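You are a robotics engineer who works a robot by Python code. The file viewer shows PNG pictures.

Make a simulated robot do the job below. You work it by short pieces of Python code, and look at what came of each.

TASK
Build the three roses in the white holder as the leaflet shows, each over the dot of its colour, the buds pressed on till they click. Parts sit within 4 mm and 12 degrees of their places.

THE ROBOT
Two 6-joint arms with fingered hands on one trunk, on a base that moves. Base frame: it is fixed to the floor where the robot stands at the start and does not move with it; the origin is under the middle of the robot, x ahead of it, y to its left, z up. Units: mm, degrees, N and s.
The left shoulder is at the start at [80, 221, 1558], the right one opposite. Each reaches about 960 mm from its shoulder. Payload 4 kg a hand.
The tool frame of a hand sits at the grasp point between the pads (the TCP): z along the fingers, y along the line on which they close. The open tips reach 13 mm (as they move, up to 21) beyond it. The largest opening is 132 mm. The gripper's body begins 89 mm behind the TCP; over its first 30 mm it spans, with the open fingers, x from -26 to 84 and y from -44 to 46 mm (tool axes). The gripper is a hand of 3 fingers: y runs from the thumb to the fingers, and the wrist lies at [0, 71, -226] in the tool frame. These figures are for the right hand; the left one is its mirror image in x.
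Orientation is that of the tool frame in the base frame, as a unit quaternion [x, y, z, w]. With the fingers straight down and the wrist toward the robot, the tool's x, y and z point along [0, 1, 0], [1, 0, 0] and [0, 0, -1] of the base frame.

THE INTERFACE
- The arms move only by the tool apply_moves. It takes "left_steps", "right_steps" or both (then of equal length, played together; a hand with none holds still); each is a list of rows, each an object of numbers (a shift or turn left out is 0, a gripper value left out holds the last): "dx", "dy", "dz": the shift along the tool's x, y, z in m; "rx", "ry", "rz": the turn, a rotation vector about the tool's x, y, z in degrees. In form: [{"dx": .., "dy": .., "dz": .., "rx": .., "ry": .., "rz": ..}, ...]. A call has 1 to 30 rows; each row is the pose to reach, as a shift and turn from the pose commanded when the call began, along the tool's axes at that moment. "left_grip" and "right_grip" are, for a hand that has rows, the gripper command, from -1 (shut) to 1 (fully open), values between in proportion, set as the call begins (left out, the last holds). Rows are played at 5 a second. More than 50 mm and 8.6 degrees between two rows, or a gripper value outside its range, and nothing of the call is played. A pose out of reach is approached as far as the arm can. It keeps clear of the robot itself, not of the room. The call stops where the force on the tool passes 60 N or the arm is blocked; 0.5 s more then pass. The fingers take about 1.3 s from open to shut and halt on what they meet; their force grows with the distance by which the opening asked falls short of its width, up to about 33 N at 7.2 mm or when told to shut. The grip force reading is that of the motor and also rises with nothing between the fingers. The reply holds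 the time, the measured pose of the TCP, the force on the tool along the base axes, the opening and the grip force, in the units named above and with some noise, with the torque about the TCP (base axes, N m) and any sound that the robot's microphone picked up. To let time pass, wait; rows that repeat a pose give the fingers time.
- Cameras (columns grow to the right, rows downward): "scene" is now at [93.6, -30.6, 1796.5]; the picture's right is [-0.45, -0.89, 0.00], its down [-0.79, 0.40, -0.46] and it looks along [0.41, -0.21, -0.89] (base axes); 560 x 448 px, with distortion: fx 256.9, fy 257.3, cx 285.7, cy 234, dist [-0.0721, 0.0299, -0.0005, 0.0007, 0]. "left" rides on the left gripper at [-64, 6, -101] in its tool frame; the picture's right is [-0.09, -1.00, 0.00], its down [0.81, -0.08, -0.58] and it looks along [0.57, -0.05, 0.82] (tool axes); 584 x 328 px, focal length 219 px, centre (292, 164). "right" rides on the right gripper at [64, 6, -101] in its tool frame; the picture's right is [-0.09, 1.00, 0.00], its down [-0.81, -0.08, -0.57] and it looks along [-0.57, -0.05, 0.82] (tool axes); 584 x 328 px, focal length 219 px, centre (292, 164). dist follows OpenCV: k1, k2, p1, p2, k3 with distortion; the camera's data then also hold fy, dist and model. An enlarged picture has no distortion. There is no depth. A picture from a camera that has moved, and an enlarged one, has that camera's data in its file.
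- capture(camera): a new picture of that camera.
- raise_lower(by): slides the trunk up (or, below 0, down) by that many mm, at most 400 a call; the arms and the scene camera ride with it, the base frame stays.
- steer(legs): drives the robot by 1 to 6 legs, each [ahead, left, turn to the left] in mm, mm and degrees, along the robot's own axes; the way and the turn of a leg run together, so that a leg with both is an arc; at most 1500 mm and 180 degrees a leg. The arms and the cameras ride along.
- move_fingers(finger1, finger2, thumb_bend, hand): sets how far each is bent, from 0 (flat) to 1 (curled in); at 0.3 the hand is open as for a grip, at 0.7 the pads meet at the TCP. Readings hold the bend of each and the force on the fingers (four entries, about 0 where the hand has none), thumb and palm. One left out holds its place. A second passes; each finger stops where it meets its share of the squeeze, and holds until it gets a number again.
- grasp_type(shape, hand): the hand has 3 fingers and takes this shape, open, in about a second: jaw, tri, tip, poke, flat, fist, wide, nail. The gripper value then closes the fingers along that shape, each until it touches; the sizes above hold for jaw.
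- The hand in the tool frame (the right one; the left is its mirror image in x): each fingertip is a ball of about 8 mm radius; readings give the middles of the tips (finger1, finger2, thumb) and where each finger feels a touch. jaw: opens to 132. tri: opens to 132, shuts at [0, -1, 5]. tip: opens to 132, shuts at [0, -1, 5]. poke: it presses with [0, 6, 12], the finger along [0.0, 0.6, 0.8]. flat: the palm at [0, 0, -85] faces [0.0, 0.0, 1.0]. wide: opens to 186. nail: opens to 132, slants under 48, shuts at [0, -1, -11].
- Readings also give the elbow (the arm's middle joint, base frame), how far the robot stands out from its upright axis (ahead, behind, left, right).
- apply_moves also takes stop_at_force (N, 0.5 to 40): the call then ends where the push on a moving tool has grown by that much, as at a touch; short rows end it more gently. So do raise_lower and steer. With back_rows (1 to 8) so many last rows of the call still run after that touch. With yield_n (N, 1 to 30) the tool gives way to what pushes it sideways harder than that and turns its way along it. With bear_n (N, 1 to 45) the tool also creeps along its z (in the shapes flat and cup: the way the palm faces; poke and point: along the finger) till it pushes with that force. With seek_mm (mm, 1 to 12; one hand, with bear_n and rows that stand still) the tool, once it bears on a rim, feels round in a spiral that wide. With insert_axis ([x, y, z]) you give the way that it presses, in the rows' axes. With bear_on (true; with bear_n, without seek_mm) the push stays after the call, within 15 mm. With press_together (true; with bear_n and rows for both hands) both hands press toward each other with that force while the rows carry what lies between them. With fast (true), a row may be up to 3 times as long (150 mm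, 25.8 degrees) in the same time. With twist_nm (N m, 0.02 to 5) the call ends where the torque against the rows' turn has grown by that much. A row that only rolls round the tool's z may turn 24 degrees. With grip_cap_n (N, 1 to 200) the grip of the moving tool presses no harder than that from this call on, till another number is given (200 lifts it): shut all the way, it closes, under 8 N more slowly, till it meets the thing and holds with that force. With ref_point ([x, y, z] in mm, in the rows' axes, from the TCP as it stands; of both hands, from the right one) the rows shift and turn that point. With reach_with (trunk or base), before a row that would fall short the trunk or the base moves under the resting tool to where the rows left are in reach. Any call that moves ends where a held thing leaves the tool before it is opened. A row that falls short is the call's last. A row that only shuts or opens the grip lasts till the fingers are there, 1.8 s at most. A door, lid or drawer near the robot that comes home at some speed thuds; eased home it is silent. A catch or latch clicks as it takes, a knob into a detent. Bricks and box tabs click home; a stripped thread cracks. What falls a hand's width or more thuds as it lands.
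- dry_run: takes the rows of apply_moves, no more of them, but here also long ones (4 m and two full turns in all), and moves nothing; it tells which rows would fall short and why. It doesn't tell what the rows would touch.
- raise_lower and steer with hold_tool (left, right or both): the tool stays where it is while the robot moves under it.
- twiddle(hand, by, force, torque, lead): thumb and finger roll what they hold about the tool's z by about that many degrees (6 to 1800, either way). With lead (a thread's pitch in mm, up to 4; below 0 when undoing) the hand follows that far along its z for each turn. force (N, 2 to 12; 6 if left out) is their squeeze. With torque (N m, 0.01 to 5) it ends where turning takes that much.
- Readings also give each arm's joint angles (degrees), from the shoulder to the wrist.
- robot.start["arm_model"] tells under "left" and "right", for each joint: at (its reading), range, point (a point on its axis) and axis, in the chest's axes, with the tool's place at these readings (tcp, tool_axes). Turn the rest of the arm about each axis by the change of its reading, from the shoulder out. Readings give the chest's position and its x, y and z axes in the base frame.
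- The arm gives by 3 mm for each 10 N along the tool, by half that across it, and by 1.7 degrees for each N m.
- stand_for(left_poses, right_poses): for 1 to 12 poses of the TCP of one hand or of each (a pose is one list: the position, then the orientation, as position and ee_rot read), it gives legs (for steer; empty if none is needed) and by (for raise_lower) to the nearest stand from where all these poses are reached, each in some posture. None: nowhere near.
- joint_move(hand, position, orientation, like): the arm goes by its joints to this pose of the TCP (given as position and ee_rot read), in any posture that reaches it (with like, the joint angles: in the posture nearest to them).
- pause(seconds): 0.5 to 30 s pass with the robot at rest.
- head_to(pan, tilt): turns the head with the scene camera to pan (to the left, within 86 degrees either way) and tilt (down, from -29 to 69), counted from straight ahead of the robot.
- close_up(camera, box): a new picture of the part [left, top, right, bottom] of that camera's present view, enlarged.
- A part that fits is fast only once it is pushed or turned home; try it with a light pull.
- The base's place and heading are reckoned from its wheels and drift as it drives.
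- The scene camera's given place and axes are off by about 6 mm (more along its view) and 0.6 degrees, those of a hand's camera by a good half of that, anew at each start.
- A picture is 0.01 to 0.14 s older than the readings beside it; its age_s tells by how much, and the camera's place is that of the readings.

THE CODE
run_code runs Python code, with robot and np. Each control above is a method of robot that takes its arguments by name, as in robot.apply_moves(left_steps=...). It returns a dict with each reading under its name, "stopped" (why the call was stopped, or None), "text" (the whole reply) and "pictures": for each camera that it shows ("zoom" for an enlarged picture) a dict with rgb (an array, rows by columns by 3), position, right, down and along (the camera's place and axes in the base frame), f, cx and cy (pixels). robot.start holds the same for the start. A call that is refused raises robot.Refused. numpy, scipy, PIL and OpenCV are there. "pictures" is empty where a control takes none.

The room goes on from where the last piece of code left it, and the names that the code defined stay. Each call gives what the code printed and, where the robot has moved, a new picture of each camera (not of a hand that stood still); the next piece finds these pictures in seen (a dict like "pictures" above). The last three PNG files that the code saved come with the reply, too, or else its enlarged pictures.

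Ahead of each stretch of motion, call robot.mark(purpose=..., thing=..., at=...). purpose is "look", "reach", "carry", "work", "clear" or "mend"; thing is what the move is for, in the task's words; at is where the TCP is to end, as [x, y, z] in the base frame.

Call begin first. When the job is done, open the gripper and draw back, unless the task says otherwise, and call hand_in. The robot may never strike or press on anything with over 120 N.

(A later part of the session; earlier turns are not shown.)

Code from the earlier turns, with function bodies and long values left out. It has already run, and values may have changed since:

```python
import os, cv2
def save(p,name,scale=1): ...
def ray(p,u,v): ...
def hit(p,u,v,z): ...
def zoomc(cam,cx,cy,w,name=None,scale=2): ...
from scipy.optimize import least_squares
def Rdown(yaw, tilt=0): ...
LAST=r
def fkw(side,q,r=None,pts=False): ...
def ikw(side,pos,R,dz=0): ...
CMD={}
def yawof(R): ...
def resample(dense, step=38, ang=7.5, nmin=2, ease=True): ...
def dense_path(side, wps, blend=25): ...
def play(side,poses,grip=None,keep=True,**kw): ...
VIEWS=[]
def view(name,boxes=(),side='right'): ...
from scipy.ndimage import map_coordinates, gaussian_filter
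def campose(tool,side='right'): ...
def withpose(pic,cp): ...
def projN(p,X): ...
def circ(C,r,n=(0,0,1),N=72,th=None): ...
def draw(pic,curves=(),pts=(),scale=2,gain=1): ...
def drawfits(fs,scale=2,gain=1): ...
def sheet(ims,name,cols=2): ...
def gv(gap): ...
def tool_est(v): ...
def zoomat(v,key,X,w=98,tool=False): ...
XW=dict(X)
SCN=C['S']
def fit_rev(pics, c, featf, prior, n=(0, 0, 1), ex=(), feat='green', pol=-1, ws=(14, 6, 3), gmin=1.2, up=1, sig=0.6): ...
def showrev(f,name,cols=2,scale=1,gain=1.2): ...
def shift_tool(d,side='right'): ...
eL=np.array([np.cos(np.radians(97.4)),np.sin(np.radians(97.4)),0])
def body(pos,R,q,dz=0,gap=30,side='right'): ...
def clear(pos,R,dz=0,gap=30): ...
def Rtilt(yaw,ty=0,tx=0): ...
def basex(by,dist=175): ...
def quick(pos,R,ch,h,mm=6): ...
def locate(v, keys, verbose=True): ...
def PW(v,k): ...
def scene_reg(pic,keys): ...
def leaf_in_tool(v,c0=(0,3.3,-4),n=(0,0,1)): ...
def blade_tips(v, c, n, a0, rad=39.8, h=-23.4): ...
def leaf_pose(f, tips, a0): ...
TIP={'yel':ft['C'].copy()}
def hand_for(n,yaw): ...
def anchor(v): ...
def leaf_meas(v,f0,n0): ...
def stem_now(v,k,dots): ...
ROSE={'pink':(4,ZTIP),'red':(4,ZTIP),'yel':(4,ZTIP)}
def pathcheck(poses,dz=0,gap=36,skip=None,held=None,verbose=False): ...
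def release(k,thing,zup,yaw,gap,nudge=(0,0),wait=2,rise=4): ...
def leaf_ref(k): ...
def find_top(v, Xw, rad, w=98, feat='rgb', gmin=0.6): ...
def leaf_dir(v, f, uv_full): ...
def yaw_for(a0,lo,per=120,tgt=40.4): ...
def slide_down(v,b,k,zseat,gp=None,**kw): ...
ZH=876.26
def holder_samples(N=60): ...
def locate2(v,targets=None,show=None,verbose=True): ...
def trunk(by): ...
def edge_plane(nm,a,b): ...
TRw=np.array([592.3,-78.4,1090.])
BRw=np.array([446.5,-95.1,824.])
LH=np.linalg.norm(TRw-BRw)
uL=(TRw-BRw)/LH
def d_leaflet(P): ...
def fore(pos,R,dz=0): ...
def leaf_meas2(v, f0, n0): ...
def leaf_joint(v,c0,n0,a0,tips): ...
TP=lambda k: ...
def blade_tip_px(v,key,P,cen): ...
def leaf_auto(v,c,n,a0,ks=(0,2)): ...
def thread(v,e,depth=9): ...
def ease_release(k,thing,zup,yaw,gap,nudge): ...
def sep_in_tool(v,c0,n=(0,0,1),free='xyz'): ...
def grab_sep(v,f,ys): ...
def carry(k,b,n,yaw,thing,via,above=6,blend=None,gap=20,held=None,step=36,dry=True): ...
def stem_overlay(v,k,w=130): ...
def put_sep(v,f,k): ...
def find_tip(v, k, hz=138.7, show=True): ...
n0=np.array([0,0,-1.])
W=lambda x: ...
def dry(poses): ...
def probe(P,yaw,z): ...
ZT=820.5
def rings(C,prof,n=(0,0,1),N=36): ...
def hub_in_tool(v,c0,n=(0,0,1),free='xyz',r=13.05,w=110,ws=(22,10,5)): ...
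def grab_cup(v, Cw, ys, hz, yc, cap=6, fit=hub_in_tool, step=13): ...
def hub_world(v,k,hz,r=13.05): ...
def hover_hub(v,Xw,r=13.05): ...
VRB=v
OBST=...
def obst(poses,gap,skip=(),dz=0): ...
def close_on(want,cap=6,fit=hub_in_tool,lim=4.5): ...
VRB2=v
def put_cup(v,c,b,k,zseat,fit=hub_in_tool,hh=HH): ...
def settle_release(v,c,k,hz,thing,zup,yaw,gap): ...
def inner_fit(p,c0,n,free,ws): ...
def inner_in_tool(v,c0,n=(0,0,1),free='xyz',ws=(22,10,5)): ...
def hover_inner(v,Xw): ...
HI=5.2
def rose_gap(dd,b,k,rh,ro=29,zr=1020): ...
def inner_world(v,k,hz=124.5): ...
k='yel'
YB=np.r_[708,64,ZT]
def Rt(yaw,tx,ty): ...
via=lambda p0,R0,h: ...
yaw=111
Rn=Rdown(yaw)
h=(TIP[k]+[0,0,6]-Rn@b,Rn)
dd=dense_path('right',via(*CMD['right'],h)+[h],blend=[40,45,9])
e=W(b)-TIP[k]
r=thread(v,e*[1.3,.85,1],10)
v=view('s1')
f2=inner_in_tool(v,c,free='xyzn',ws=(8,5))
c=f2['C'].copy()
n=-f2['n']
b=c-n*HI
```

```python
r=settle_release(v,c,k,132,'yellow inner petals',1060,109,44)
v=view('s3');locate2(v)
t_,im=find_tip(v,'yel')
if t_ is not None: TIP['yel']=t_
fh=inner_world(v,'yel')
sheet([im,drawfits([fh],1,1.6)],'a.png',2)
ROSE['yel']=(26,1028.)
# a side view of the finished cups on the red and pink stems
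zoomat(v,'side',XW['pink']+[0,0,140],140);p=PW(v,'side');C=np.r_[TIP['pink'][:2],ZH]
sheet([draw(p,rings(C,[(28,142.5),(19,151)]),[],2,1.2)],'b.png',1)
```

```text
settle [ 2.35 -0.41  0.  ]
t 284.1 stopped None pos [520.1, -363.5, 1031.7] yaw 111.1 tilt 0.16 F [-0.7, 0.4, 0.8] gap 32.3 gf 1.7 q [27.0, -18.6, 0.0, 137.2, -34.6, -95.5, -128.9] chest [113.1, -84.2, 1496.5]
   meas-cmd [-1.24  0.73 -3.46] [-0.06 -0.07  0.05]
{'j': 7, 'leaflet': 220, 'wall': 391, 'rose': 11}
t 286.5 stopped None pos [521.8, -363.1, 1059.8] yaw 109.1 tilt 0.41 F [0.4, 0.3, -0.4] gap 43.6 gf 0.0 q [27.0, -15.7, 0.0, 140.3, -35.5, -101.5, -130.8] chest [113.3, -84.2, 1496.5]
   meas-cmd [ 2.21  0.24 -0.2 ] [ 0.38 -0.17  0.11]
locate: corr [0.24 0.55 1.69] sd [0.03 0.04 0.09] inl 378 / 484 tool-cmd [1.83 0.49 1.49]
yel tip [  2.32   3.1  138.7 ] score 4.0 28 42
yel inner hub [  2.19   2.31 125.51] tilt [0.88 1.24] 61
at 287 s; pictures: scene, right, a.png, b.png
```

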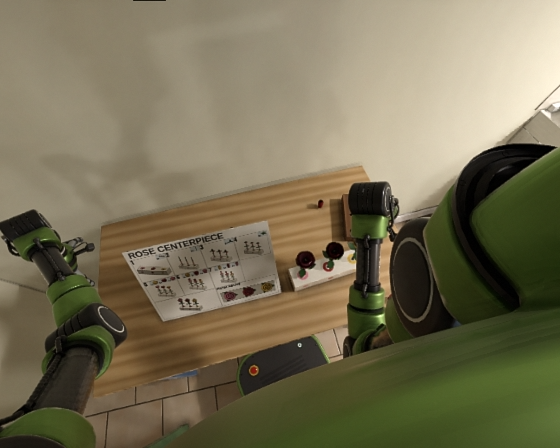

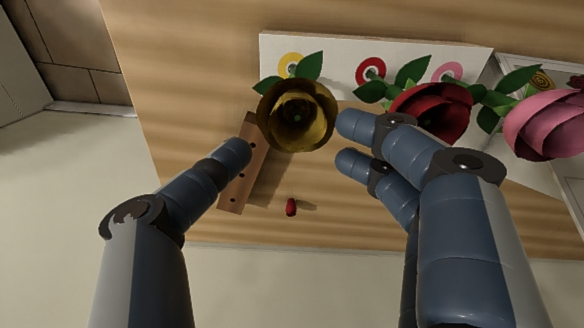

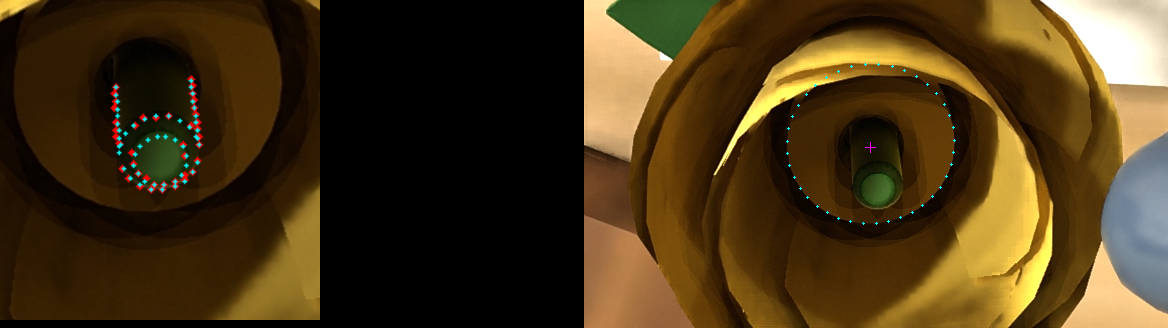

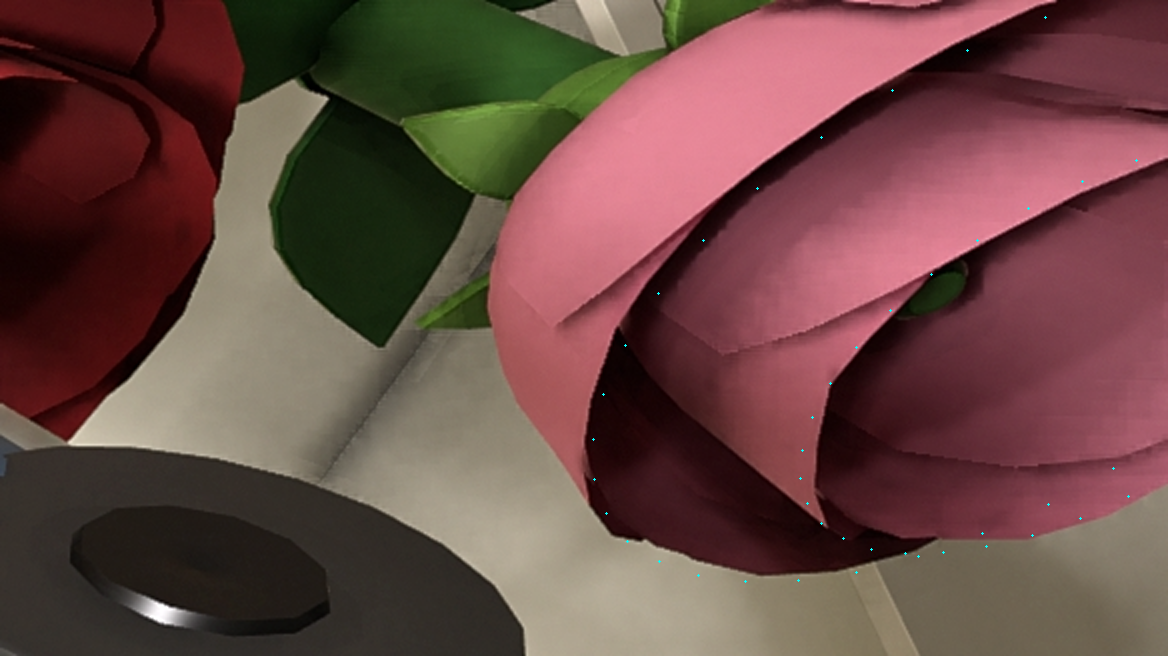

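```python
v=view('s4');locate2(v);t_,im=find_tip(v,'yel');TIP['yel']=t_;anchor(v)
pa,pb=PW(VRB,'rbud'),PW(VRB2,'rbud')
def redmask(p):
    im=cv2.GaussianBlur(p['rgb'],(3,3),0).astype(float);return (im[...,1]/(im[...,0]+3)<.55)|(im.max(2)<22)
def sil(p,C,prof,n=(0,0,1)):
    M=np.zeros(p['rgb'].shape[:2],np.uint8);R_=[projN(p,circ(np.array(C)+np.array(n)*h,r,n,48)) for r,h in prof]
    for a,b_ in zip(R_[:-1],R_[1:]): cv2.fillConvexPoly(M,cv2.convexHull((np.vstack([a,b_])*16).astype(np.int32)),255,cv2.LINE_AA,4)
    return M/255.
Ms=[]
for p in (pa,pb):
    m=redmask(p).astype(np.uint8);n_,lab=cv2.connectedComponents(m);u=projN(p,np.r_[788.8,-302.4,842])[0].astype(int);Ms.append(gaussian_filter((lab==lab[u[1],u[0]]).astype(float),1.5))
def prof(x): return [(x[0],0),(x[0],8),(x[1],14),(x[2],20),(x[3],26),(x[4],31),(x[5],x[6])]
def res(x):
    return np.r_[np.concatenate([(gaussian_filter(sil(p,np.r_[x[7+2*i:9+2*i],ZT],prof(x)),1.5)-M).ravel()[::3] for i,(p,M) in enumerate(zip((pa,pb),Ms))]),(x[7:9]-x[9:11])*3]
x0=np.r_[7.3,9,10.7,11,10.5,9.3,38,788.8,-302.4,788.8,-302.4]
s=least_squares(lambda d:res(x0+d-10),np.ones(11)*10,diff_step=.02,max_nfev=25);x=x0+s.x-10;print(x,s.cost)
I=[]
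for i,p in enumerate((pa,pb)):
    im=draw(p,rings(np.r_[x[7+2*i:9+2*i],ZT],prof(x)[-1:],N=30),[],1,2);cs,_=cv2.findContours((sil(p,np.r_[x[7+2*i:9+2*i],ZT],prof(x))>.5).astype(np.uint8),cv2.RETR_EXTERNAL,cv2.CHAIN_APPROX_NONE);cv2.drawContours(im,cs,-1,(0,255,255),1);I.append(im)
sheet(I,'a.png')
```

```text
locate: corr [0.24 0.55 1.7 ] sd [0.03 0.04 0.09] inl 381 / 489 tool-cmd [1.83 0.49 1.49]
yel tip [  1.98   2.89 138.7 ] score 4.0 42 47
[   8.18    9.8    10.81   11.3    11.3     9.36   37.89  789.15 -302.26
  790.51 -301.56] 188.5996017188981
at 287 s; pictures: a.png
```

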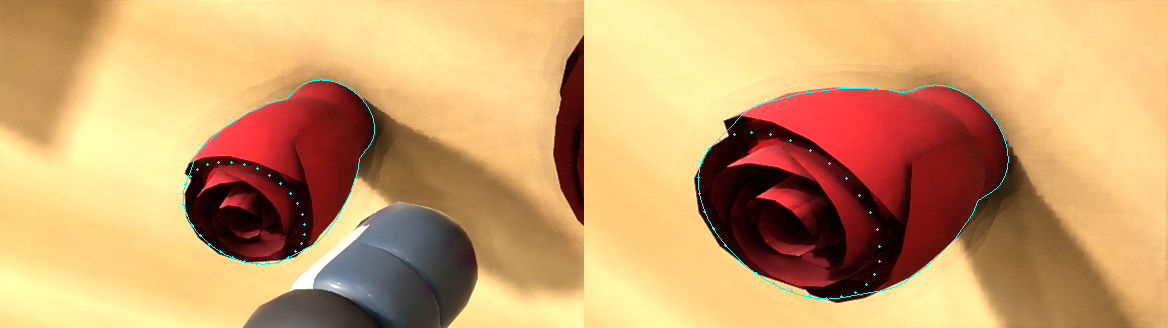

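```python
vs=[x for x in VIEWS if x['name'] in('s3','rinc','pinc','routc','poutc','s2') and 'tool' in x][-16:]
rays_=[];I=[]
for x in vs:
    p=withpose(x['full'],campose(x['tool']));u=projN(p,YB+[0,0,21])[0]
    if not(10<u[0]<570 and 10<u[1]<318): continue
    im=p['rgb'].astype(float);m=(im[...,2]<im[...,1]*.38)&(im[...,1]>im[...,0]*.68)&(im[...,0]>60)
    yy,xx=np.nonzero(m);s_=(abs(xx-u[0])<14)&(abs(yy-u[1])<16)
    if s_.sum()>60: rays_.append(ray(p,xx[s_].mean(),yy[s_].mean()));print(x['name'],x['tool'][0].round(),u.round(1),round(xx[s_].mean(),1),round(yy[s_].mean(),1),hit(p,xx[s_].mean(),yy[s_].mean(),ZT+21).round(1));last=(x,p)
x=[x for x in VIEWS if x['name']=='pinc'][0];p=withpose(x['full'],campose(x['tool']))
x2=[x for x in VIEWS if x['name']=='routc'][0];p2=withpose(x2['full'],campose(x2['tool']))
grid=[np.array([[X,Y_,ZT] for Y_ in range(-120,200,4)]) for X in (600,650,700)]+[np.array([[X,Y_,ZT] for X in range(550,760,4)]) for Y_ in (-100,0,100)]
A=draw(p,grid,[TRw],3,1.2)[350:984,600:1200];B=draw(p2,grid,[TRw],3,1.2)[350:984,800:1400]
sheet([A,B],'a.png')
```

```text
s3 [ 502. -270. 1046.] [344.4 244.3] 345.6 244.1 [705.7  65.5 841.5]
routc [ 494. -268. 1047.] [336.7 245.8] 337.6 245.5 [705.7  64.6 841.5]
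s2 [ 501. -270. 1018.] [341.6 256.3] 342.7 256.1 [705.9  65.  841.5]
s3 [ 504. -270. 1052.] [334.2 243.5] 335.3 243.4 [706.   65.4 841.5]
poutc [ 477. -177. 1046.] [275.2 232.2] 276.0 232.4 [707.   65.5 841.5]
s2 [ 485. -177. 1015.] [277.2 243.9] 278.2 244.2 [706.9  65.9 841.5]
s3 [ 485. -178. 1050.] [284.7 229.8] 286.0 229.7 [705.7  65.5 841.5]
pinc [ 482. -179. 1053.] [273.1 228.4] 274.0 228.5 [706.6  65.5 841.5]
s3 [ 485. -176. 1059.] [278.4 225.1] 279.3 224.8 [705.8  64.1 841.5]
rinc [ 503. -272. 1056.] [346.2 240.3] 347.6 239.5 [703.8  64.1 841.5]
s3 [ 503. -270. 1059.] [351.  237.6] 352.1 237.5 [706.1  65.8 841.5]
at 287 s; pictures: a.png
```

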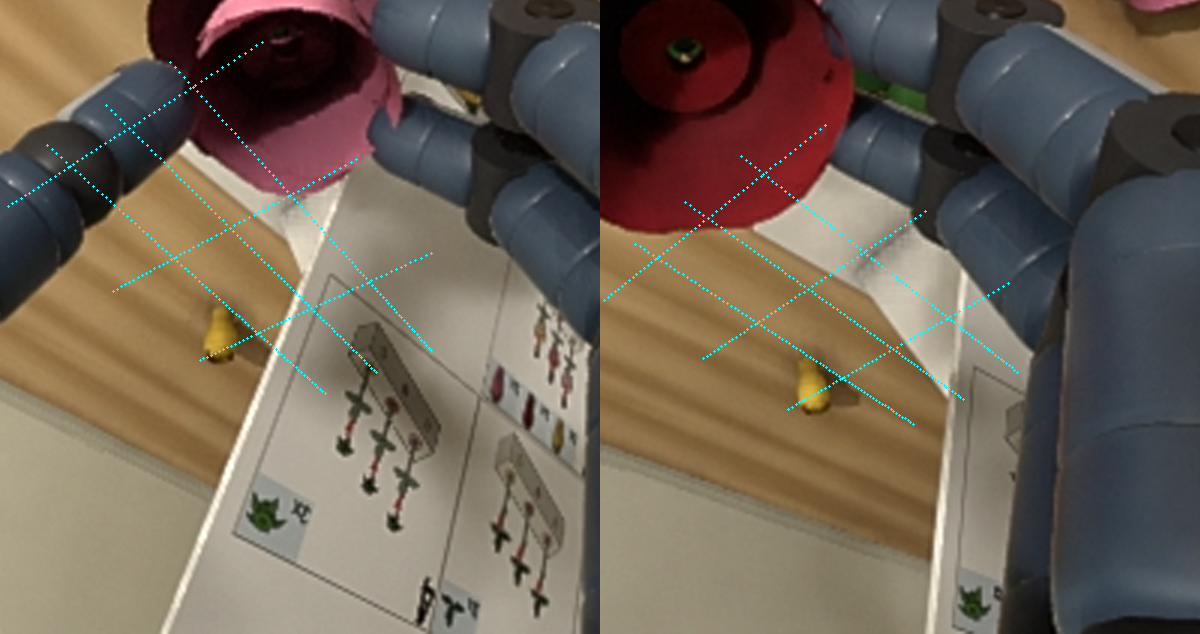

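```python
edge=np.array([[625,35,z] for z in range(824,1060,6)],float)
cand=[]
for i,x in enumerate(VIEWS):
    if x['side']!='right': continue
    tl=x.get('tool') or tool_est(x)
    p=withpose(x['full'],campose(tl));zz=(edge-p['position'])@p['along'];U=projN(p,edge)
    ok=(zz>20)&(U[:,0]>0)&(U[:,0]<584)&(U[:,1]>0)&(U[:,1]<328)
    Ui=np.clip(U.astype(int),0,[583,327]);px=p['rgb'][Ui[:,1],Ui[:,0]].astype(int);ok&=px[:,0]>px[:,2]+5
    if ok.sum()>6: cand.append((i,x['name'],tl[0].round(),round(yawof(tl[1])),int(ok.sum())))
for c_ in cand: print(c_)
```

```text
(2, 'B', array([ 622., -404., 1054.]), 125, 29)
(5, 'E', array([ 488., -178., 1021.]), 145, 31)
(6, 'F', array([ 492., -178.,  974.]), 145, 26)
(7, 'G', array([ 491., -178.,  975.]), 145, 26)
(8, 'G2', array([ 491., -178.,  980.]), 145, 27)
(9, 'G3', array([ 491., -178.,  980.]), 145, 27)
(10, 'H', array([ 492., -178.,  977.]), 145, 26)
(11, 'I', array([ 492., -178.,  977.]), 145, 26)
(12, 'J', array([ 490., -174.,  979.]), 145, 25)
(13, 'K', array([ 502., -177.,  981.]), 145, 25)
(14, 'L', array([ 503., -177.,  982.]), 145, 25)
(15, 'M', array([ 507., -184.,  982.]), 145, 25)
(16, 'N', array([ 506., -184.,  973.]), 145, 23)
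(17, 'O', array([ 497., -182.,  941.]), 145, 18)
(18, 'P', array([ 496., -181.,  925.]), 145, 15)
(19, 'Q', array([ 503., -199., 1047.]), 143, 34)
(32, 'b0', array([ 517., -388., 1050.]), 122, 11)
(37, 'b5', array([ 516., -364., 1042.]), 122, 20)
(38, 'b6', array([ 516., -364., 1029.]), 122, 20)
(39, 'b7', array([ 523., -368.,  972.]), 122, 26)
(41, 'c0', array([802., -39., 885.]), 168, 7)
(44, 'c3', array([ 496., -269., 1057.]), 161, 33)
(45, 'c4', array([ 498., -264., 1043.]), 159, 31)
(46, 'c5', array([ 498., -265., 1030.]), 159, 29)
(47, 'c6', array([ 504., -270.,  973.]), 159, 20)
(48, 'c7', array([ 516., -259., 1052.]), 159, 35)
(53, 'd4', array([ 485., -178., 1052.]), 164, 36)
(54, 'd5', array([ 486., -178., 1037.]), 164, 34)
(55, 'd6', array([ 488., -178.,  977.]), 164, 26)
(56, 'd7', array([ 500., -183., 1050.]), 160, 36)
(60, 'e3', array([ 478., -175., 1034.]), 136, 35)
(61, 's1', array([ 479., -173., 1022.]), 136, 33)
(62, 's2', array([ 484., -176.,  994.]), 136, 29)
(63, 'e5', array([ 503., -174., 1049.]), 134, 36)
(67, 'sep2c', array([ 502., -271., 1036.]), 136, 22)
(68, 's1', array([ 502., -270., 1023.]), 136, 20)
(69, 's2', array([ 503., -268.,  995.]), 136, 16)
(70, 's3', array([ 502., -270., 1046.]), 136, 33)
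(81, 'youtc', array([ 516., -364., 1050.]), 113, 27)
(82, 's1', array([ 521., -363., 1033.]), 113, 27)
(83, 's2', array([ 521., -364., 1016.]), 113, 26)
(84, 's3', array([ 520., -363., 1049.]), 113, 22)
(87, 'e2', array([ 747., -237.,  846.]), 156, 7)
(88, 'routc', array([ 494., -268., 1047.]), 138, 33)
(89, 's1', array([ 497., -265., 1035.]), 138, 32)
(90, 's2', array([ 501., -270., 1018.]), 138, 30)
(91, 's3', array([ 504., -270., 1052.]), 140, 35)
(92, 'pouth', array([370., -70., 881.]), 142, 9)
(95, 'poutc', array([ 477., -177., 1046.]), 148, 34)
(96, 's1', array([ 478., -173., 1034.]), 148, 33)
(97, 's2', array([ 485., -177., 1015.]), 148, 31)
(98, 's3', array([ 485., -178., 1050.]), 146, 34)
(102, 'pinc', array([ 482., -179., 1053.]), 150, 35)
(103, 's1', array([ 486., -178., 1035.]), 150, 32)
(104, 's3', array([ 485., -176., 1059.]), 148, 35)
(108, 'rinc', array([ 503., -272., 1056.]), 136, 30)
(109, 's1', array([ 502., -271., 1034.]), 136, 27)
(110, 's3', array([ 503., -270., 1059.]), 134, 29)
(114, 'yinc', array([ 521., -364., 1054.]), 111, 32)
(115, 's1', array([ 517., -363., 1033.]), 111, 29)
(116, 's3', array([ 521., -363., 1061.]), 109, 31)
(117, 's4', array([ 521., -363., 1061.]), 109, 30)
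at 287 s; pictures: none, as the robot has not moved
```

```python
def PV(i):
    x=VIEWS[i];return withpose(x['full'],campose(x.get('tool') or tool_est(x)))
sheet([draw(PV(i),[edge[::3]],[TRw],1,1.3) for i in (2,32,41,87,44,48)],'a.png',2)
sheet([draw(PV(44),[edge[::3]],[TRw],4,1.2)[600:1312,800:1500],draw(PV(91),[edge[::3]],[TRw],4,1.2)[600:1312,1100:1800]],'b.png',2)
```

```text
at 287 s; pictures: a.png, b.png
```

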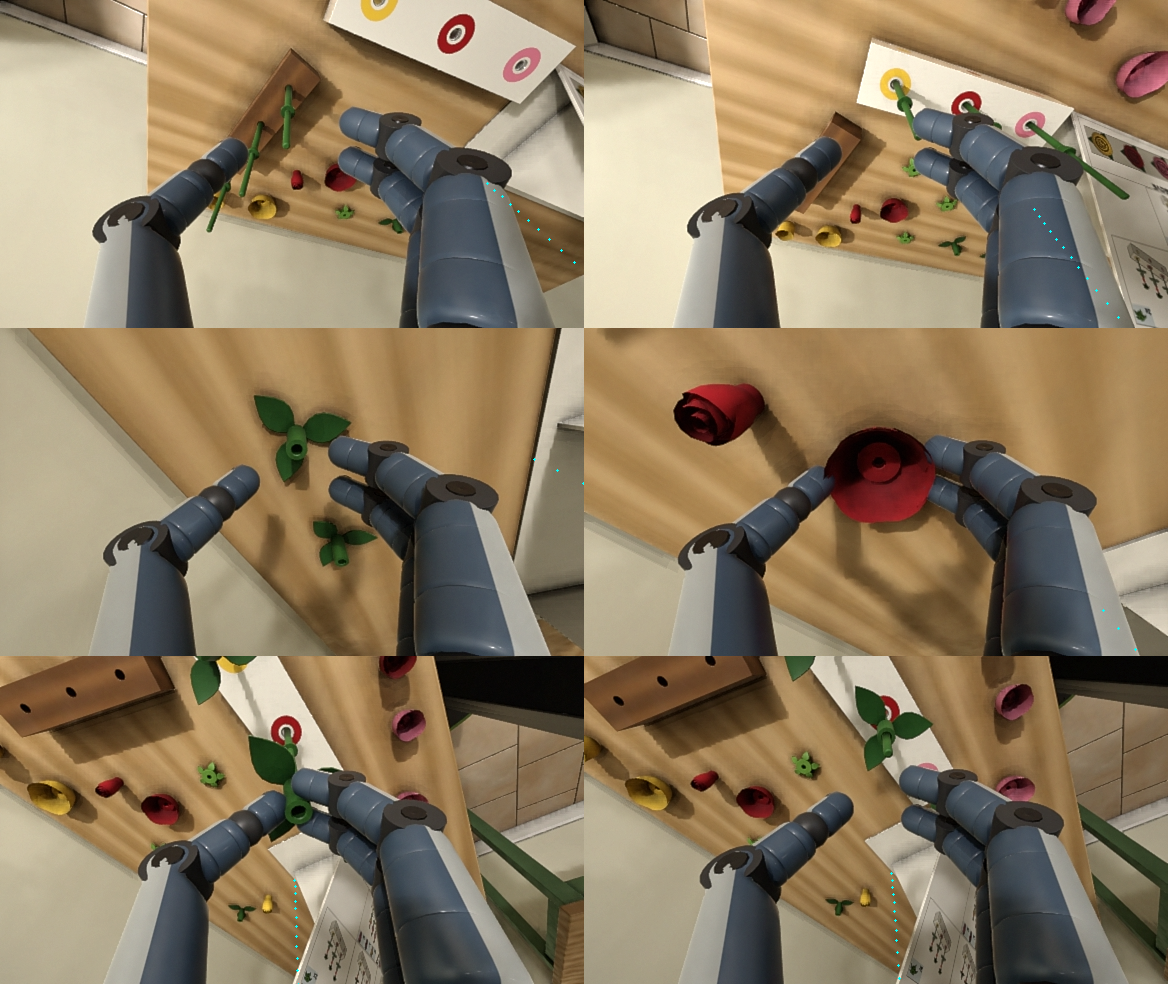

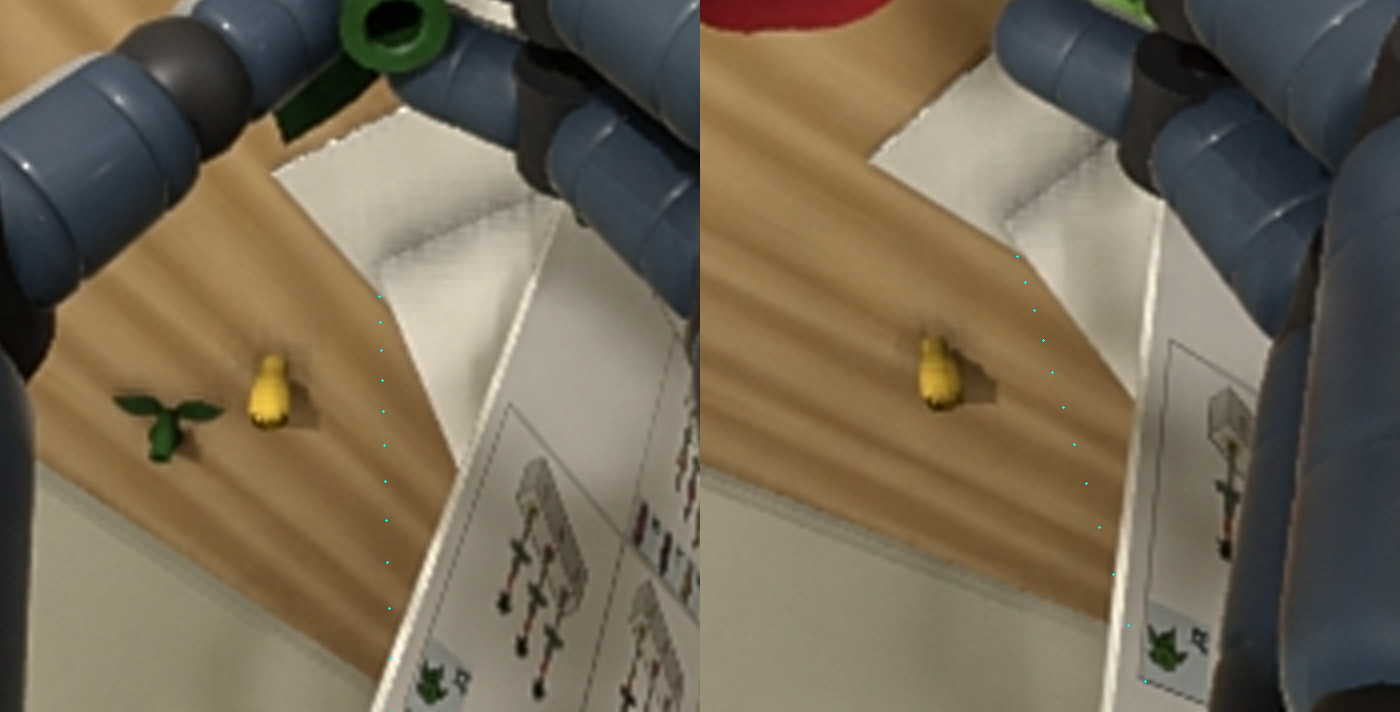

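```python
A0=hit(PV(44),(800+378)/4,(600+262)/4,824);B0=hit(PV(91),(1100+305)/4,(600+225)/4,824);print(A0,B0,eL,uL)
F0=(A0+B0)/2
def onplane(p,u,v_):
    o,d=ray(p,u,v_);return o+d*((F0-o)@eL)/(d@eL)
E1=onplane(PV(44),(800+458)/4,(600+468)/4);E2=onplane(PV(91),(1100+435)/4,(600+400)/4);print(E1,E2,onplane(PV(2),583,215))
print('foot corners',hit(PV(44),(800+272)/4,(600+176)/4,824),hit(PV(91),(1100+170)/4,(600+162)/4,824))
print('sheet at rib',BRw+eL*((F0-BRw)@eL),BRw+eL*((F0-BRw)@eL)+uL*LH)
```

```text
[614.24   8.72 824.  ] [615.23  10.46 824.  ] [-0.13  0.99  0.  ] [0.48 0.05 0.88]
[579.64   5.03 952.82] [580.83   5.19 944.87] [574.14   4.32 955.41]
foot corners [637.22 -71.12 824.  ] [635.58 -73.05 824.  ]
sheet at rib [435.92 -13.63 824.  ] [ 581.72    3.07 1090.  ]
at 287 s; pictures: none, as the robot has not moved
```

```python
RIB=np.array([F0+(E2-F0)*t for t in np.linspace(0,1.7,40)])
def ribgap(poses,gap,dz=0):
    w=999
    for p,R in poses:
        q,m=ikw('right',p,R,dz);S=body(p,R,q,dz,gap);w=min(w,(np.linalg.norm(S[:,None,:3]-RIB[None],axis=2).min(1)-S[:,3]).min())
    return round(w)
def corner(poses,dz=0):
    o=[]
    for p,R in poses:
        q,m=ikw('right',p,R,dz);P=[x+[0,0,dz] for x in fkw('right',q,pts=True)[2]];X_=np.vstack([np.linspace(P[5],P[4],40),np.linspace(P[4],P[3],20)]);o.append(round(d_leaflet(X_).min()))
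    return o
YB=np.r_[706.5,65.3,ZT]
for tx in (-5,-6,-7):
    for yaw in range(60,111,5):
        R=Rt(yaw,tx,0);p=YB+[0,0,29.5]-R@[0,2,4.5];q,m=ikw('right',p,R)
        if q is None or q[3]<21 or q[3]>30: continue
        print(tx,yaw,q.round(1),clear(p,R,0,40)[:3],clear(p+[0,0,28],R,0,40)[:3],corner([(p,R)]),ribgap([(p,R)],40))
```

```text
-5 90 [-20.7  43.3   0.   24.4 -26.1 -91.9 -44.9] (22, 15, 'fore') (15, 16, 'fore') [56] 54
-5 95 [-21.   41.5   0.   28.  -27.9 -91.4 -49.6] (24, 9, 'fore') (16, 14, 'fore') [50] 50
-6 80 [-19.9  45.    0.   21.3 -21.4 -93.2 -36.5] (19, 21, 'fore') (12, 20, 'fore') [63] 62
-6 85 [-20.1  43.2   0.   24.9 -23.5 -93.1 -41.2] (22, 16, 'fore') (13, 17, 'fore') [57] 57
-6 90 [-20.4  41.6   0.   27.9 -25.5 -92.6 -45.8] (22, 11, 'fore') (15, 15, 'fore') [52] 52
-7 75 [-19.3  44.    0.   23.4 -18.8 -94.8 -33. ] (20, 20, 'fore') (11, 20, 'fore') [62] 65
-7 80 [-19.6  42.6   0.   26.  -21.  -94.5 -37.6] (20, 15, 'fore') (12, 18, 'fore') [57] 60
-7 85 [-19.9  41.4   0.   28.4 -23.  -93.9 -42.1] (21, 11, 'fore') (13, 15, 'fore') [53] 55
at 287 s; pictures: none, as the robot has not moved
```

```python
RB=Rt(83,-6,0);hv=(YB+[0,0,29.5+29]-RB@[0,2,4.5],RB)
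wp=[(np.r_[630,-315,1060],Rt(106,0,0)),(np.r_[790,-130,935],Rt(95,-3,0)),(np.r_[765,0,893],Rt(87,-6,0)),hv]
ps=resample(dense_path('right',wp,blend=[55,60,40]),step=36)
print(pathcheck(ps,gap=40,verbose=True));print(corner(ps),ribgap(ps,40),obst(ps,40),dry(ps))
print(corner(resample(dense_path('right',wp,blend=[55,60,40]),step=10))[-25:])
```

```text
[ 539. -355. 1061.] 109 [  25.  -13.    0.  137.  -37. -103. -129.] 10 213 371 19
[ 570. -341. 1061.] 108 [  21.   -8.    0.  133.  -39. -105. -127.] 10 194 338 27
[ 601. -327. 1059.] 107 [  18.   -3.    0.  128.  -40. -107. -124.] 8 177 305 51
[ 629. -309. 1053.] 106 [  16.    1.    0.  122.  -41. -108. -120.] 7 162 273 70
[ 653. -287. 1041.] 104 [  13.    4.    0.  116.  -42. -109. -116.] 6 147 245 72
[ 674. -265. 1026.] 103 [  10.    7.    0.  110.  -42. -109. -110.] 6 132 219 66
[ 694. -241. 1010.] 102 [   8.   10.    0.  104.  -41. -108. -105.] 7 116 195 61
[ 714. -218.  995.] 100 [   5.   13.    0.   97.  -41. -108. -100.] 7 96 170 59
[ 733. -195.  979.] 99 [   4.   17.    0.   89.  -40. -107.  -95.] 8 79 145 59
[ 753. -172.  964.] 98 [   2.   21.    0.   81.  -39. -105.  -89.] 10 64 121 62
[ 771. -147.  948.] 96 [   0.   25.    0.   72.  -37. -104.  -83.] 11 53 98 69
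[ 780. -118.  934.] 94 [  -2.   29.    0.   64.  -36. -102.  -77.] 13 41 83 79
[781. -86. 921.] 92 [  -5.   32.    0.   57.  -34. -101.  -71.] 14 32 76 89
[775. -54. 910.] 90 [  -7.   34.    0.   51.  -32. -101.  -65.] 14 25 75 98
[768. -22. 900.] 88 [ -10.   37.    0.   44.  -29. -100.  -59.] 15 25 76 111
[754.   8. 893.] 86 [-13.  39.   0.  40. -27. -99. -53.] 16 29 85 120
[733.  34. 888.] 85 [ -16.   39.    0.   39.  -25. -101.  -49.] 14 26 100 123
[714.  54. 885.] 84 [ -19.   38.    0.   39.  -24. -102.  -45.] 13 21 115 125
[706.  63. 883.] 83 [ -20.   38.    0.   39.  -23. -102.  -43.] 13 19 121 127
{'j': 6, 'leaflet': 19, 'wall': 75, 'rose': 19}
[291, 269, 247, 225, 202, 179, 158, 138, 121, 106, 94, 83, 74, 69, 72, 72, 67, 63, 61] 65 (np.float64(13.8), 'ybud') every row is in reach
[89, 86, 83, 80, 78, 75, 73, 71, 70, 69, 69, 70, 71, 72, 73, 73, 72, 71, 70, 68, 66, 64, 62, 61, 61]
at 287 s; pictures: scene
```

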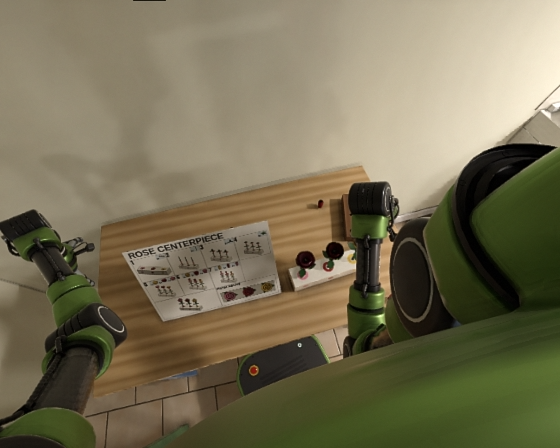

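```python
sp=zoomc('scene',262,232,60)
dzc=LAST['chest position'][2]-1562
print(SCN[0],sp['position'])
q_=withpose(sp,(SCN[0]+[0,0,dzc],SCN[1]))
edgeT=np.array([TRw+eL*t for t in range(0,60,6)]+[TRw-uL*t for t in range(0,90,6)])
A=draw(q_,[edgeT],[TRw],1,1.2)
B=draw(PV(104),[edgeT],[TRw],5,1.2)[1640-448:1640,1050:1610]
sheet([A,B],'a.png')
```

```text
[ 215.68  -87.11 1793.01] [ 207.7  -83.  1734.2]
at 287 s; pictures: a.png
```

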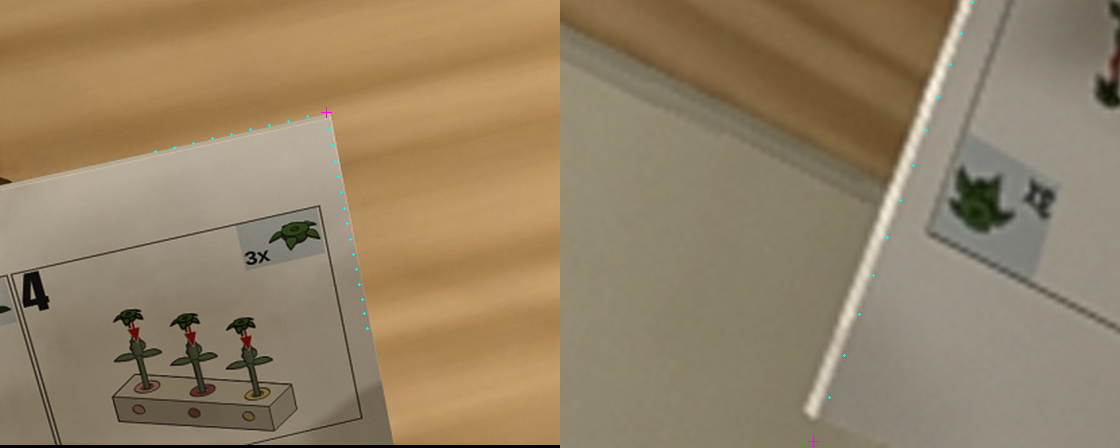

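```python
robot.mark(purpose='reach',thing='yellow bud',at=[706,63,854])
r=play('right',ps,grip=gv(40),grip_cap_n=6)
v=view('ybudh');v['tool']=tool_est(v);zoomat(v,'c',YB+[0,0,18],98);p=PW(v,'c')
BP=[(8,0),(8,8),(9.8,14),(11.2,24),(11.2,30),(9.4,38)]
sheet([draw(p,rings(YB,[BP[0],BP[3],BP[5]],N=24),[],2,1.4)],'a.png',1)
save(zoomc('scene',262,222,110),'b.png',2)
```

```text
t 291.0 stopped None pos [708.2, 62.1, 880.1] yaw 82.7 tilt 5.98 F [-0.6, 0.4, 0.0] gap 41.6 gf 0.0 q [-20.2, 37.7, 0.0, 40.4, -23.2, -103.2, -43.2] chest [115.1, -83.1, 1494.9]
   meas-cmd [ 2.   -0.76 -3.17] [-0.03 -0.07 -0.35]
at 291 s; pictures: scene, right, a.png, b.png
```

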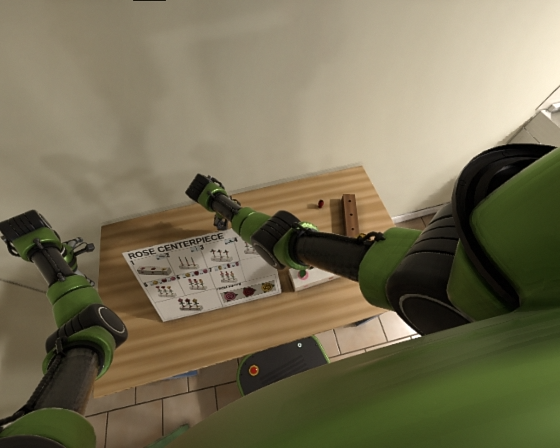

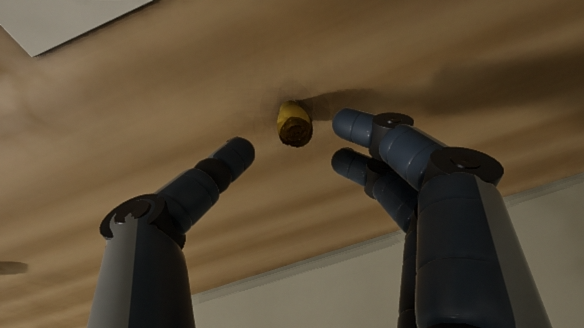

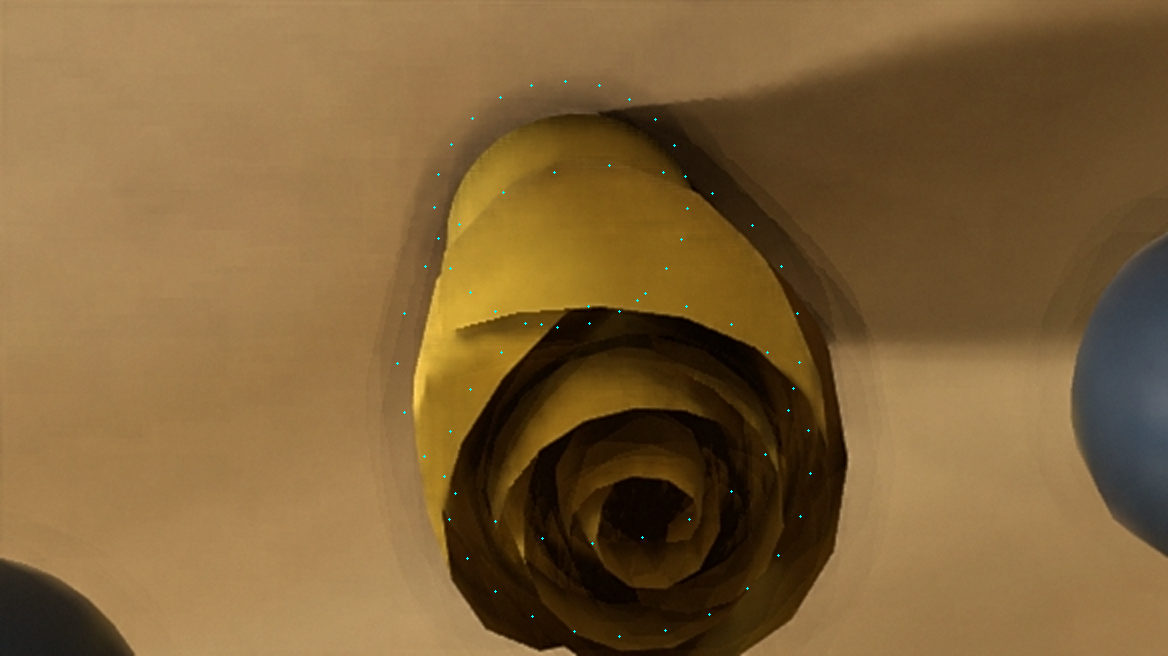

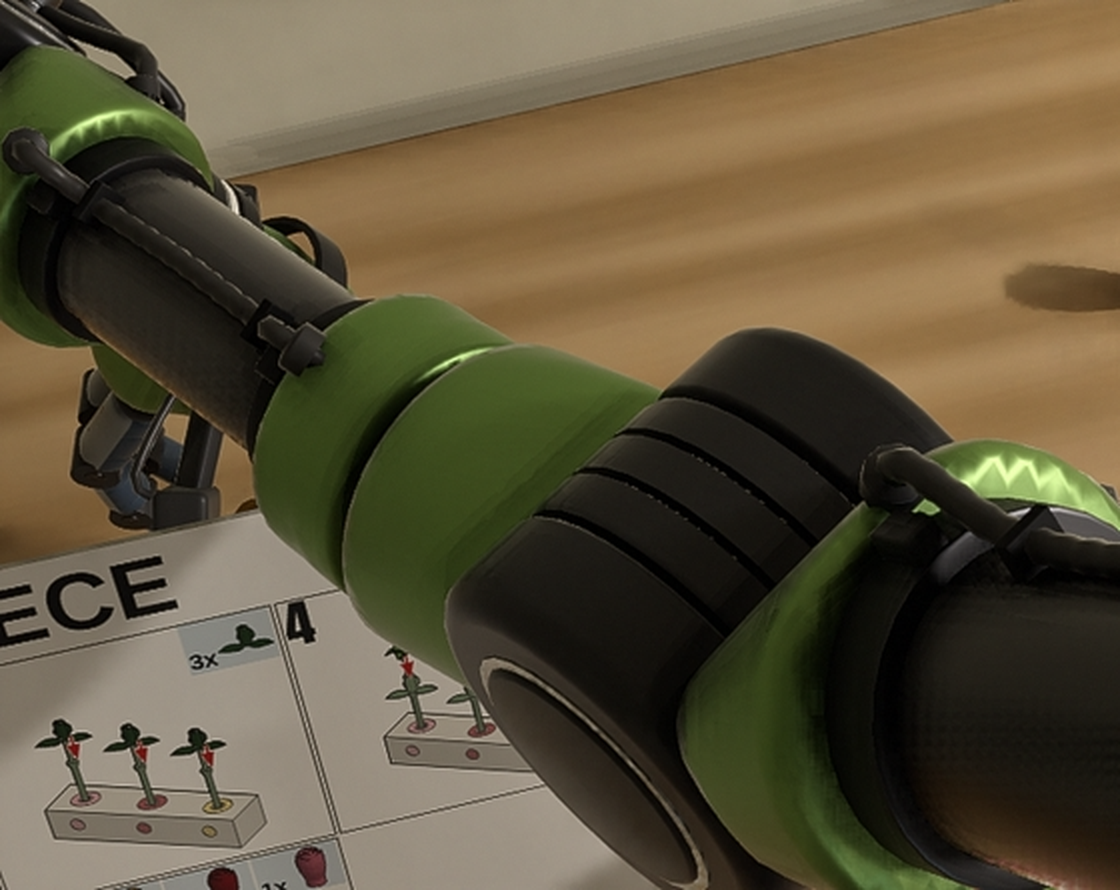

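```python
def base_fit(p,c0,n=(0,0,1),up=1,ws=(22,10,5,3),zs=.01,span=62,gmin=.8):
    ft=lambda:[('ring',8.0,0,-span,span,40)]
    return fit_rev([p],np.array(c0,float),ft,[4,4,zs,1e-4,1e-4],n=n,feat='rgb',pol=0,ws=ws,gmin=gmin,up=up)
def top_hole(p,X,h=34):
    g_=cv2.GaussianBlur(p['rgb'].astype(np.float32).sum(2),(0,0),4);u=projN(p,X)[0].astype(int)
    yy,xx=np.mgrid[:g_.shape[0],:g_.shape[1]];g2=np.where(np.hypot(xx-u[0],yy-u[1])<h,g_,1e4)
    i,j=np.unravel_index(g2.argmin(),g2.shape);m=(g2<g2.min()*1.25+3).astype(np.uint8);_,lab=cv2.connectedComponents(m);ys_,xs_=np.nonzero(lab==lab[i,j]);return np.array([xs_.mean(),ys_.mean()])
zoomat(v,'c',YB+[1.5,0,20],110);p=PW(v,'c')
fb=base_fit(p,YB+[2,.5,0]);print(fb['c'],fb['inl'],fb['N'],fb['sd'][:2])
Cb=fb['c'];ut=top_hole(p,Cb+[0,0,38],24);o,d=ray(p,*ut)
for hh in (34,36,38,40): print(hh,hit(p,*ut,ZT+hh)-Cb)
fs=fit_rev([p],Cb,lambda r:[('side',r,22,r,30,12)],[.01,2,.01,1e-4,1e-4,2],ex=[11.2],feat='rgb',pol=0,ws=(8,4));print('bulge',fs['c']-Cb,fs['ex'],fs['inl'])
im=showrev(fb,None,gain=2)[0];cv2.drawMarker(im,(int(ut[0]),int(ut[1])),(255,0,255),cv2.MARKER_CROSS,9,1)
sheet([im,draw(p,rings(Cb,[BP[0],BP[3],BP[5]],N=24),[Cb+[0,0,38]],1,2)],'a.png')
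```

```text
[708.68  65.56 820.5 ] 29 34 [0.02 0.04]
34 [ 2.06 -0.02 34.  ]
36 [ 1.01 -0.03 36.  ]
38 [-0.03 -0.05 38.  ]
40 [-1.08 -0.06 40.  ]
bulge [ 0.   -0.07 -0.  ] [11.06] 24
at 291 s; pictures: a.png
```

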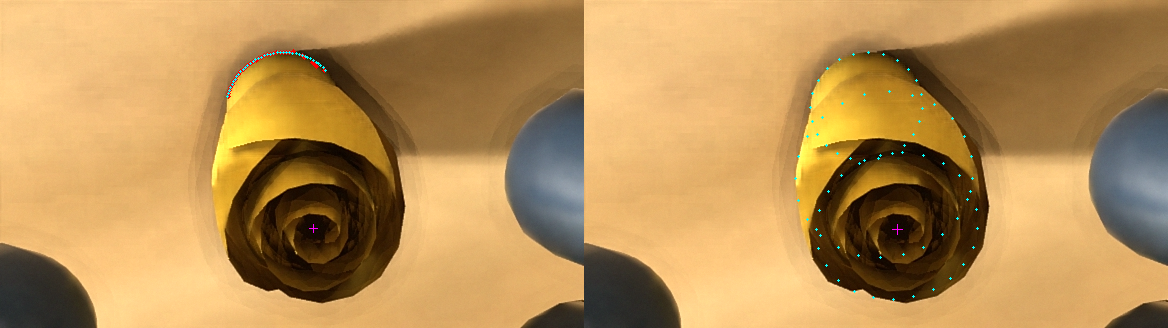

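```python
def bud_in_tool(v,b0,n0_,zs=.01,w=125,ws=(14,7,3),th=26):
    # b0: bottom centre, n0_: axis (up) in the tool frame
    b0=np.array(b0,float);n0_=np.array(n0_,float);p=zoomat(v,'c',b0+n0_*20,w,True)
    fb=base_fit(p,b0,n=[n0_[0],n0_[1],1],up=-1,ws=ws,zs=zs);bb=fb['c']
    ut=top_hole(p,bb+n0_*38,th);o,d=ray(p,*ut);w_=o-bb;B=w_@d;t=-B-np.sqrt(B*B-w_@w_+38**2);nn=(o+d*t-bb)/38
    im=showrev(fb,None,gain=1.8)[0];cv2.drawMarker(im,(int(ut[0]),int(ut[1])),(255,0,255),cv2.MARKER_CROSS,9,1)
    for c_ in rings(bb,[(11.1,27)],nn,24):
        for u in projN(p,c_): cv2.circle(im,(int(u[0]),int(u[1])),1,(0,255,0),-1)
    print('bud bottom',bb,'up(deg)',nn[:2]*57.3,'inl',fb['inl'],fb['N']);return bb,nn,im,fb['inl']
anchor(v);HG=29.5;GP=np.array([0,1.5,4.5])
for yaw in (83,85,87,89):
    R=Rt(yaw,-6,0);g=(Cb+[0,0,HG]-R@GP,R);print(yaw,ikw('right',*g)[0].round(1),corner([g]))
RB=Rt(86,-6,0);g=(Cb+[0,0,HG+.5]-RB@GP,RB)
ps=resample(dense_path('right',[g]),step=11);print(corner(ps),dry(ps));assert dry(ps).startswith('every')
r=play('right',ps)
v=view('e1');tl=tool_est(v);nt=tl[1].T@[0,0,1];b0=tl[1].T@(Cb-tl[0])
bb,nn,im,inl=bud_in_tool(v,b0,nt);print('expected',b0,nt[:2]*57.3,'grip point',bb+nt*HG-GP)
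sheet([im],'a.png',1)
```

```text
83 [-20.   43.4   0.   24.8 -22.7 -93.9 -39.7] [59]
85 [-20.1  42.8   0.   26.  -23.6 -93.8 -41.5] [57]
87 [-20.2  42.2   0.   27.2 -24.4 -93.6 -43.4] [55]
89 [-20.3  41.6   0.   28.3 -25.1 -93.3 -45.2] [53]
[57, 55, 55, 55] every row is in reach
t 292.5 stopped None pos [709.0, 65.9, 853.2] yaw 85.9 tilt 5.96 F [0.1, 0.6, -1.1] gap 41.6 gf 0.0 q [-20.4, 43.2, 0.0, 25.1, -23.7, -93.2, -42.0] chest [115.1, -82.8, 1494.9]
   meas-cmd [ 0.45  2.3  -1.62] [-0.03  0.22 -0.12]
bud bottom [ 0.78 -3.61 32.88] up(deg) [0.13 5.58] inl 31 34
expected [ 0.02 -2.41 32.88] [0.11 5.94] grip point [ 0.84 -2.05 -0.96]
at 293 s; pictures: scene, right, a.png
```

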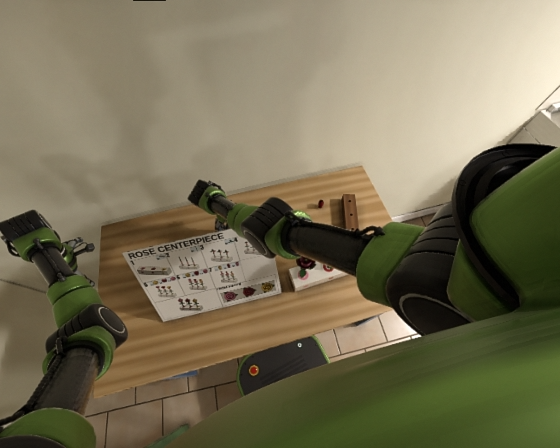

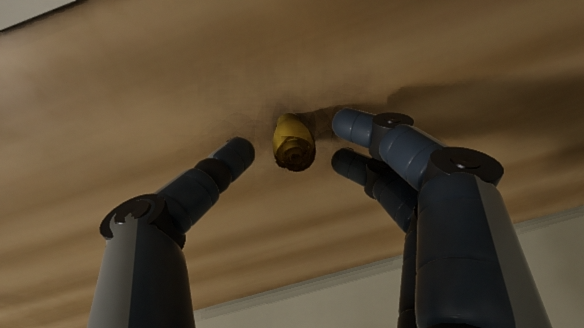

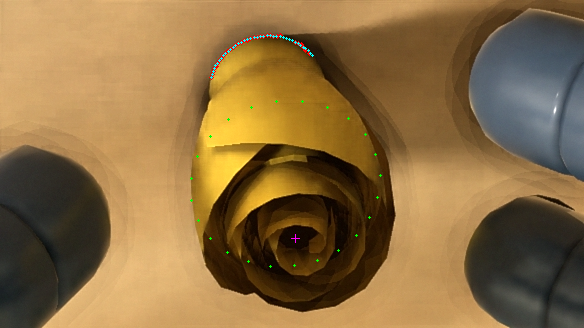

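```python
d=bb+nt*HG-GP
r=play('right',[shift_tool(d*.85)]*7,grip=-1,grip_cap_n=6.5)
print(r['right_finger forces'],r.get('right_touch'),r['right_fingertips'])
v=view('e2');tl=tool_est(v);nt=tl[1].T@[0,0,1];b0=bb-d*.85;print('z by reading',(tl[1].T@(Cb-tl[0])))
bb,nn,im,inl=bud_in_tool(v,b0,nt);print('axis at z=4.5',bb+nn*(4.5-bb[2])/nn[2], 'table normal',nt[:2]*57.3)
sheet([im],'a.png',1)
```

```text
t 295.0 stopped None pos [706.0, 61.9, 855.0] yaw 85.7 tilt 5.96 F [0.2, -0.3, -0.3] gap 13.3 gf 6.5 q [-20.3, 40.6, 0.0, 30.4, -23.8, -95.7, -43.1] chest [115.1, -82.8, 1494.9]
   meas-cmd [-1.71  0.07 -0.45] [-0.03  0.22 -0.23]
[3.3, 3.2, 0.1, 0.1, 6.5, 0.0] [[6.7, 10.1, 5.0], [-8.0, 11.8, 4.8], [0.3, -6.7, 4.1]] [[11.5, 15.0, 4.8], [-12.0, 16.5, 4.9], [0.2, -13.3, 3.7]]
z by reading [-1.96  0.41 34.68]
bud bottom [-1.04 -1.87 33.7 ] up(deg) [0.16 7.31] inl 34 38
axis at z=4.5 [-0.96  1.89  4.5 ] table normal [0.12 5.92]
at 295 s; pictures: scene, right, a.png
```

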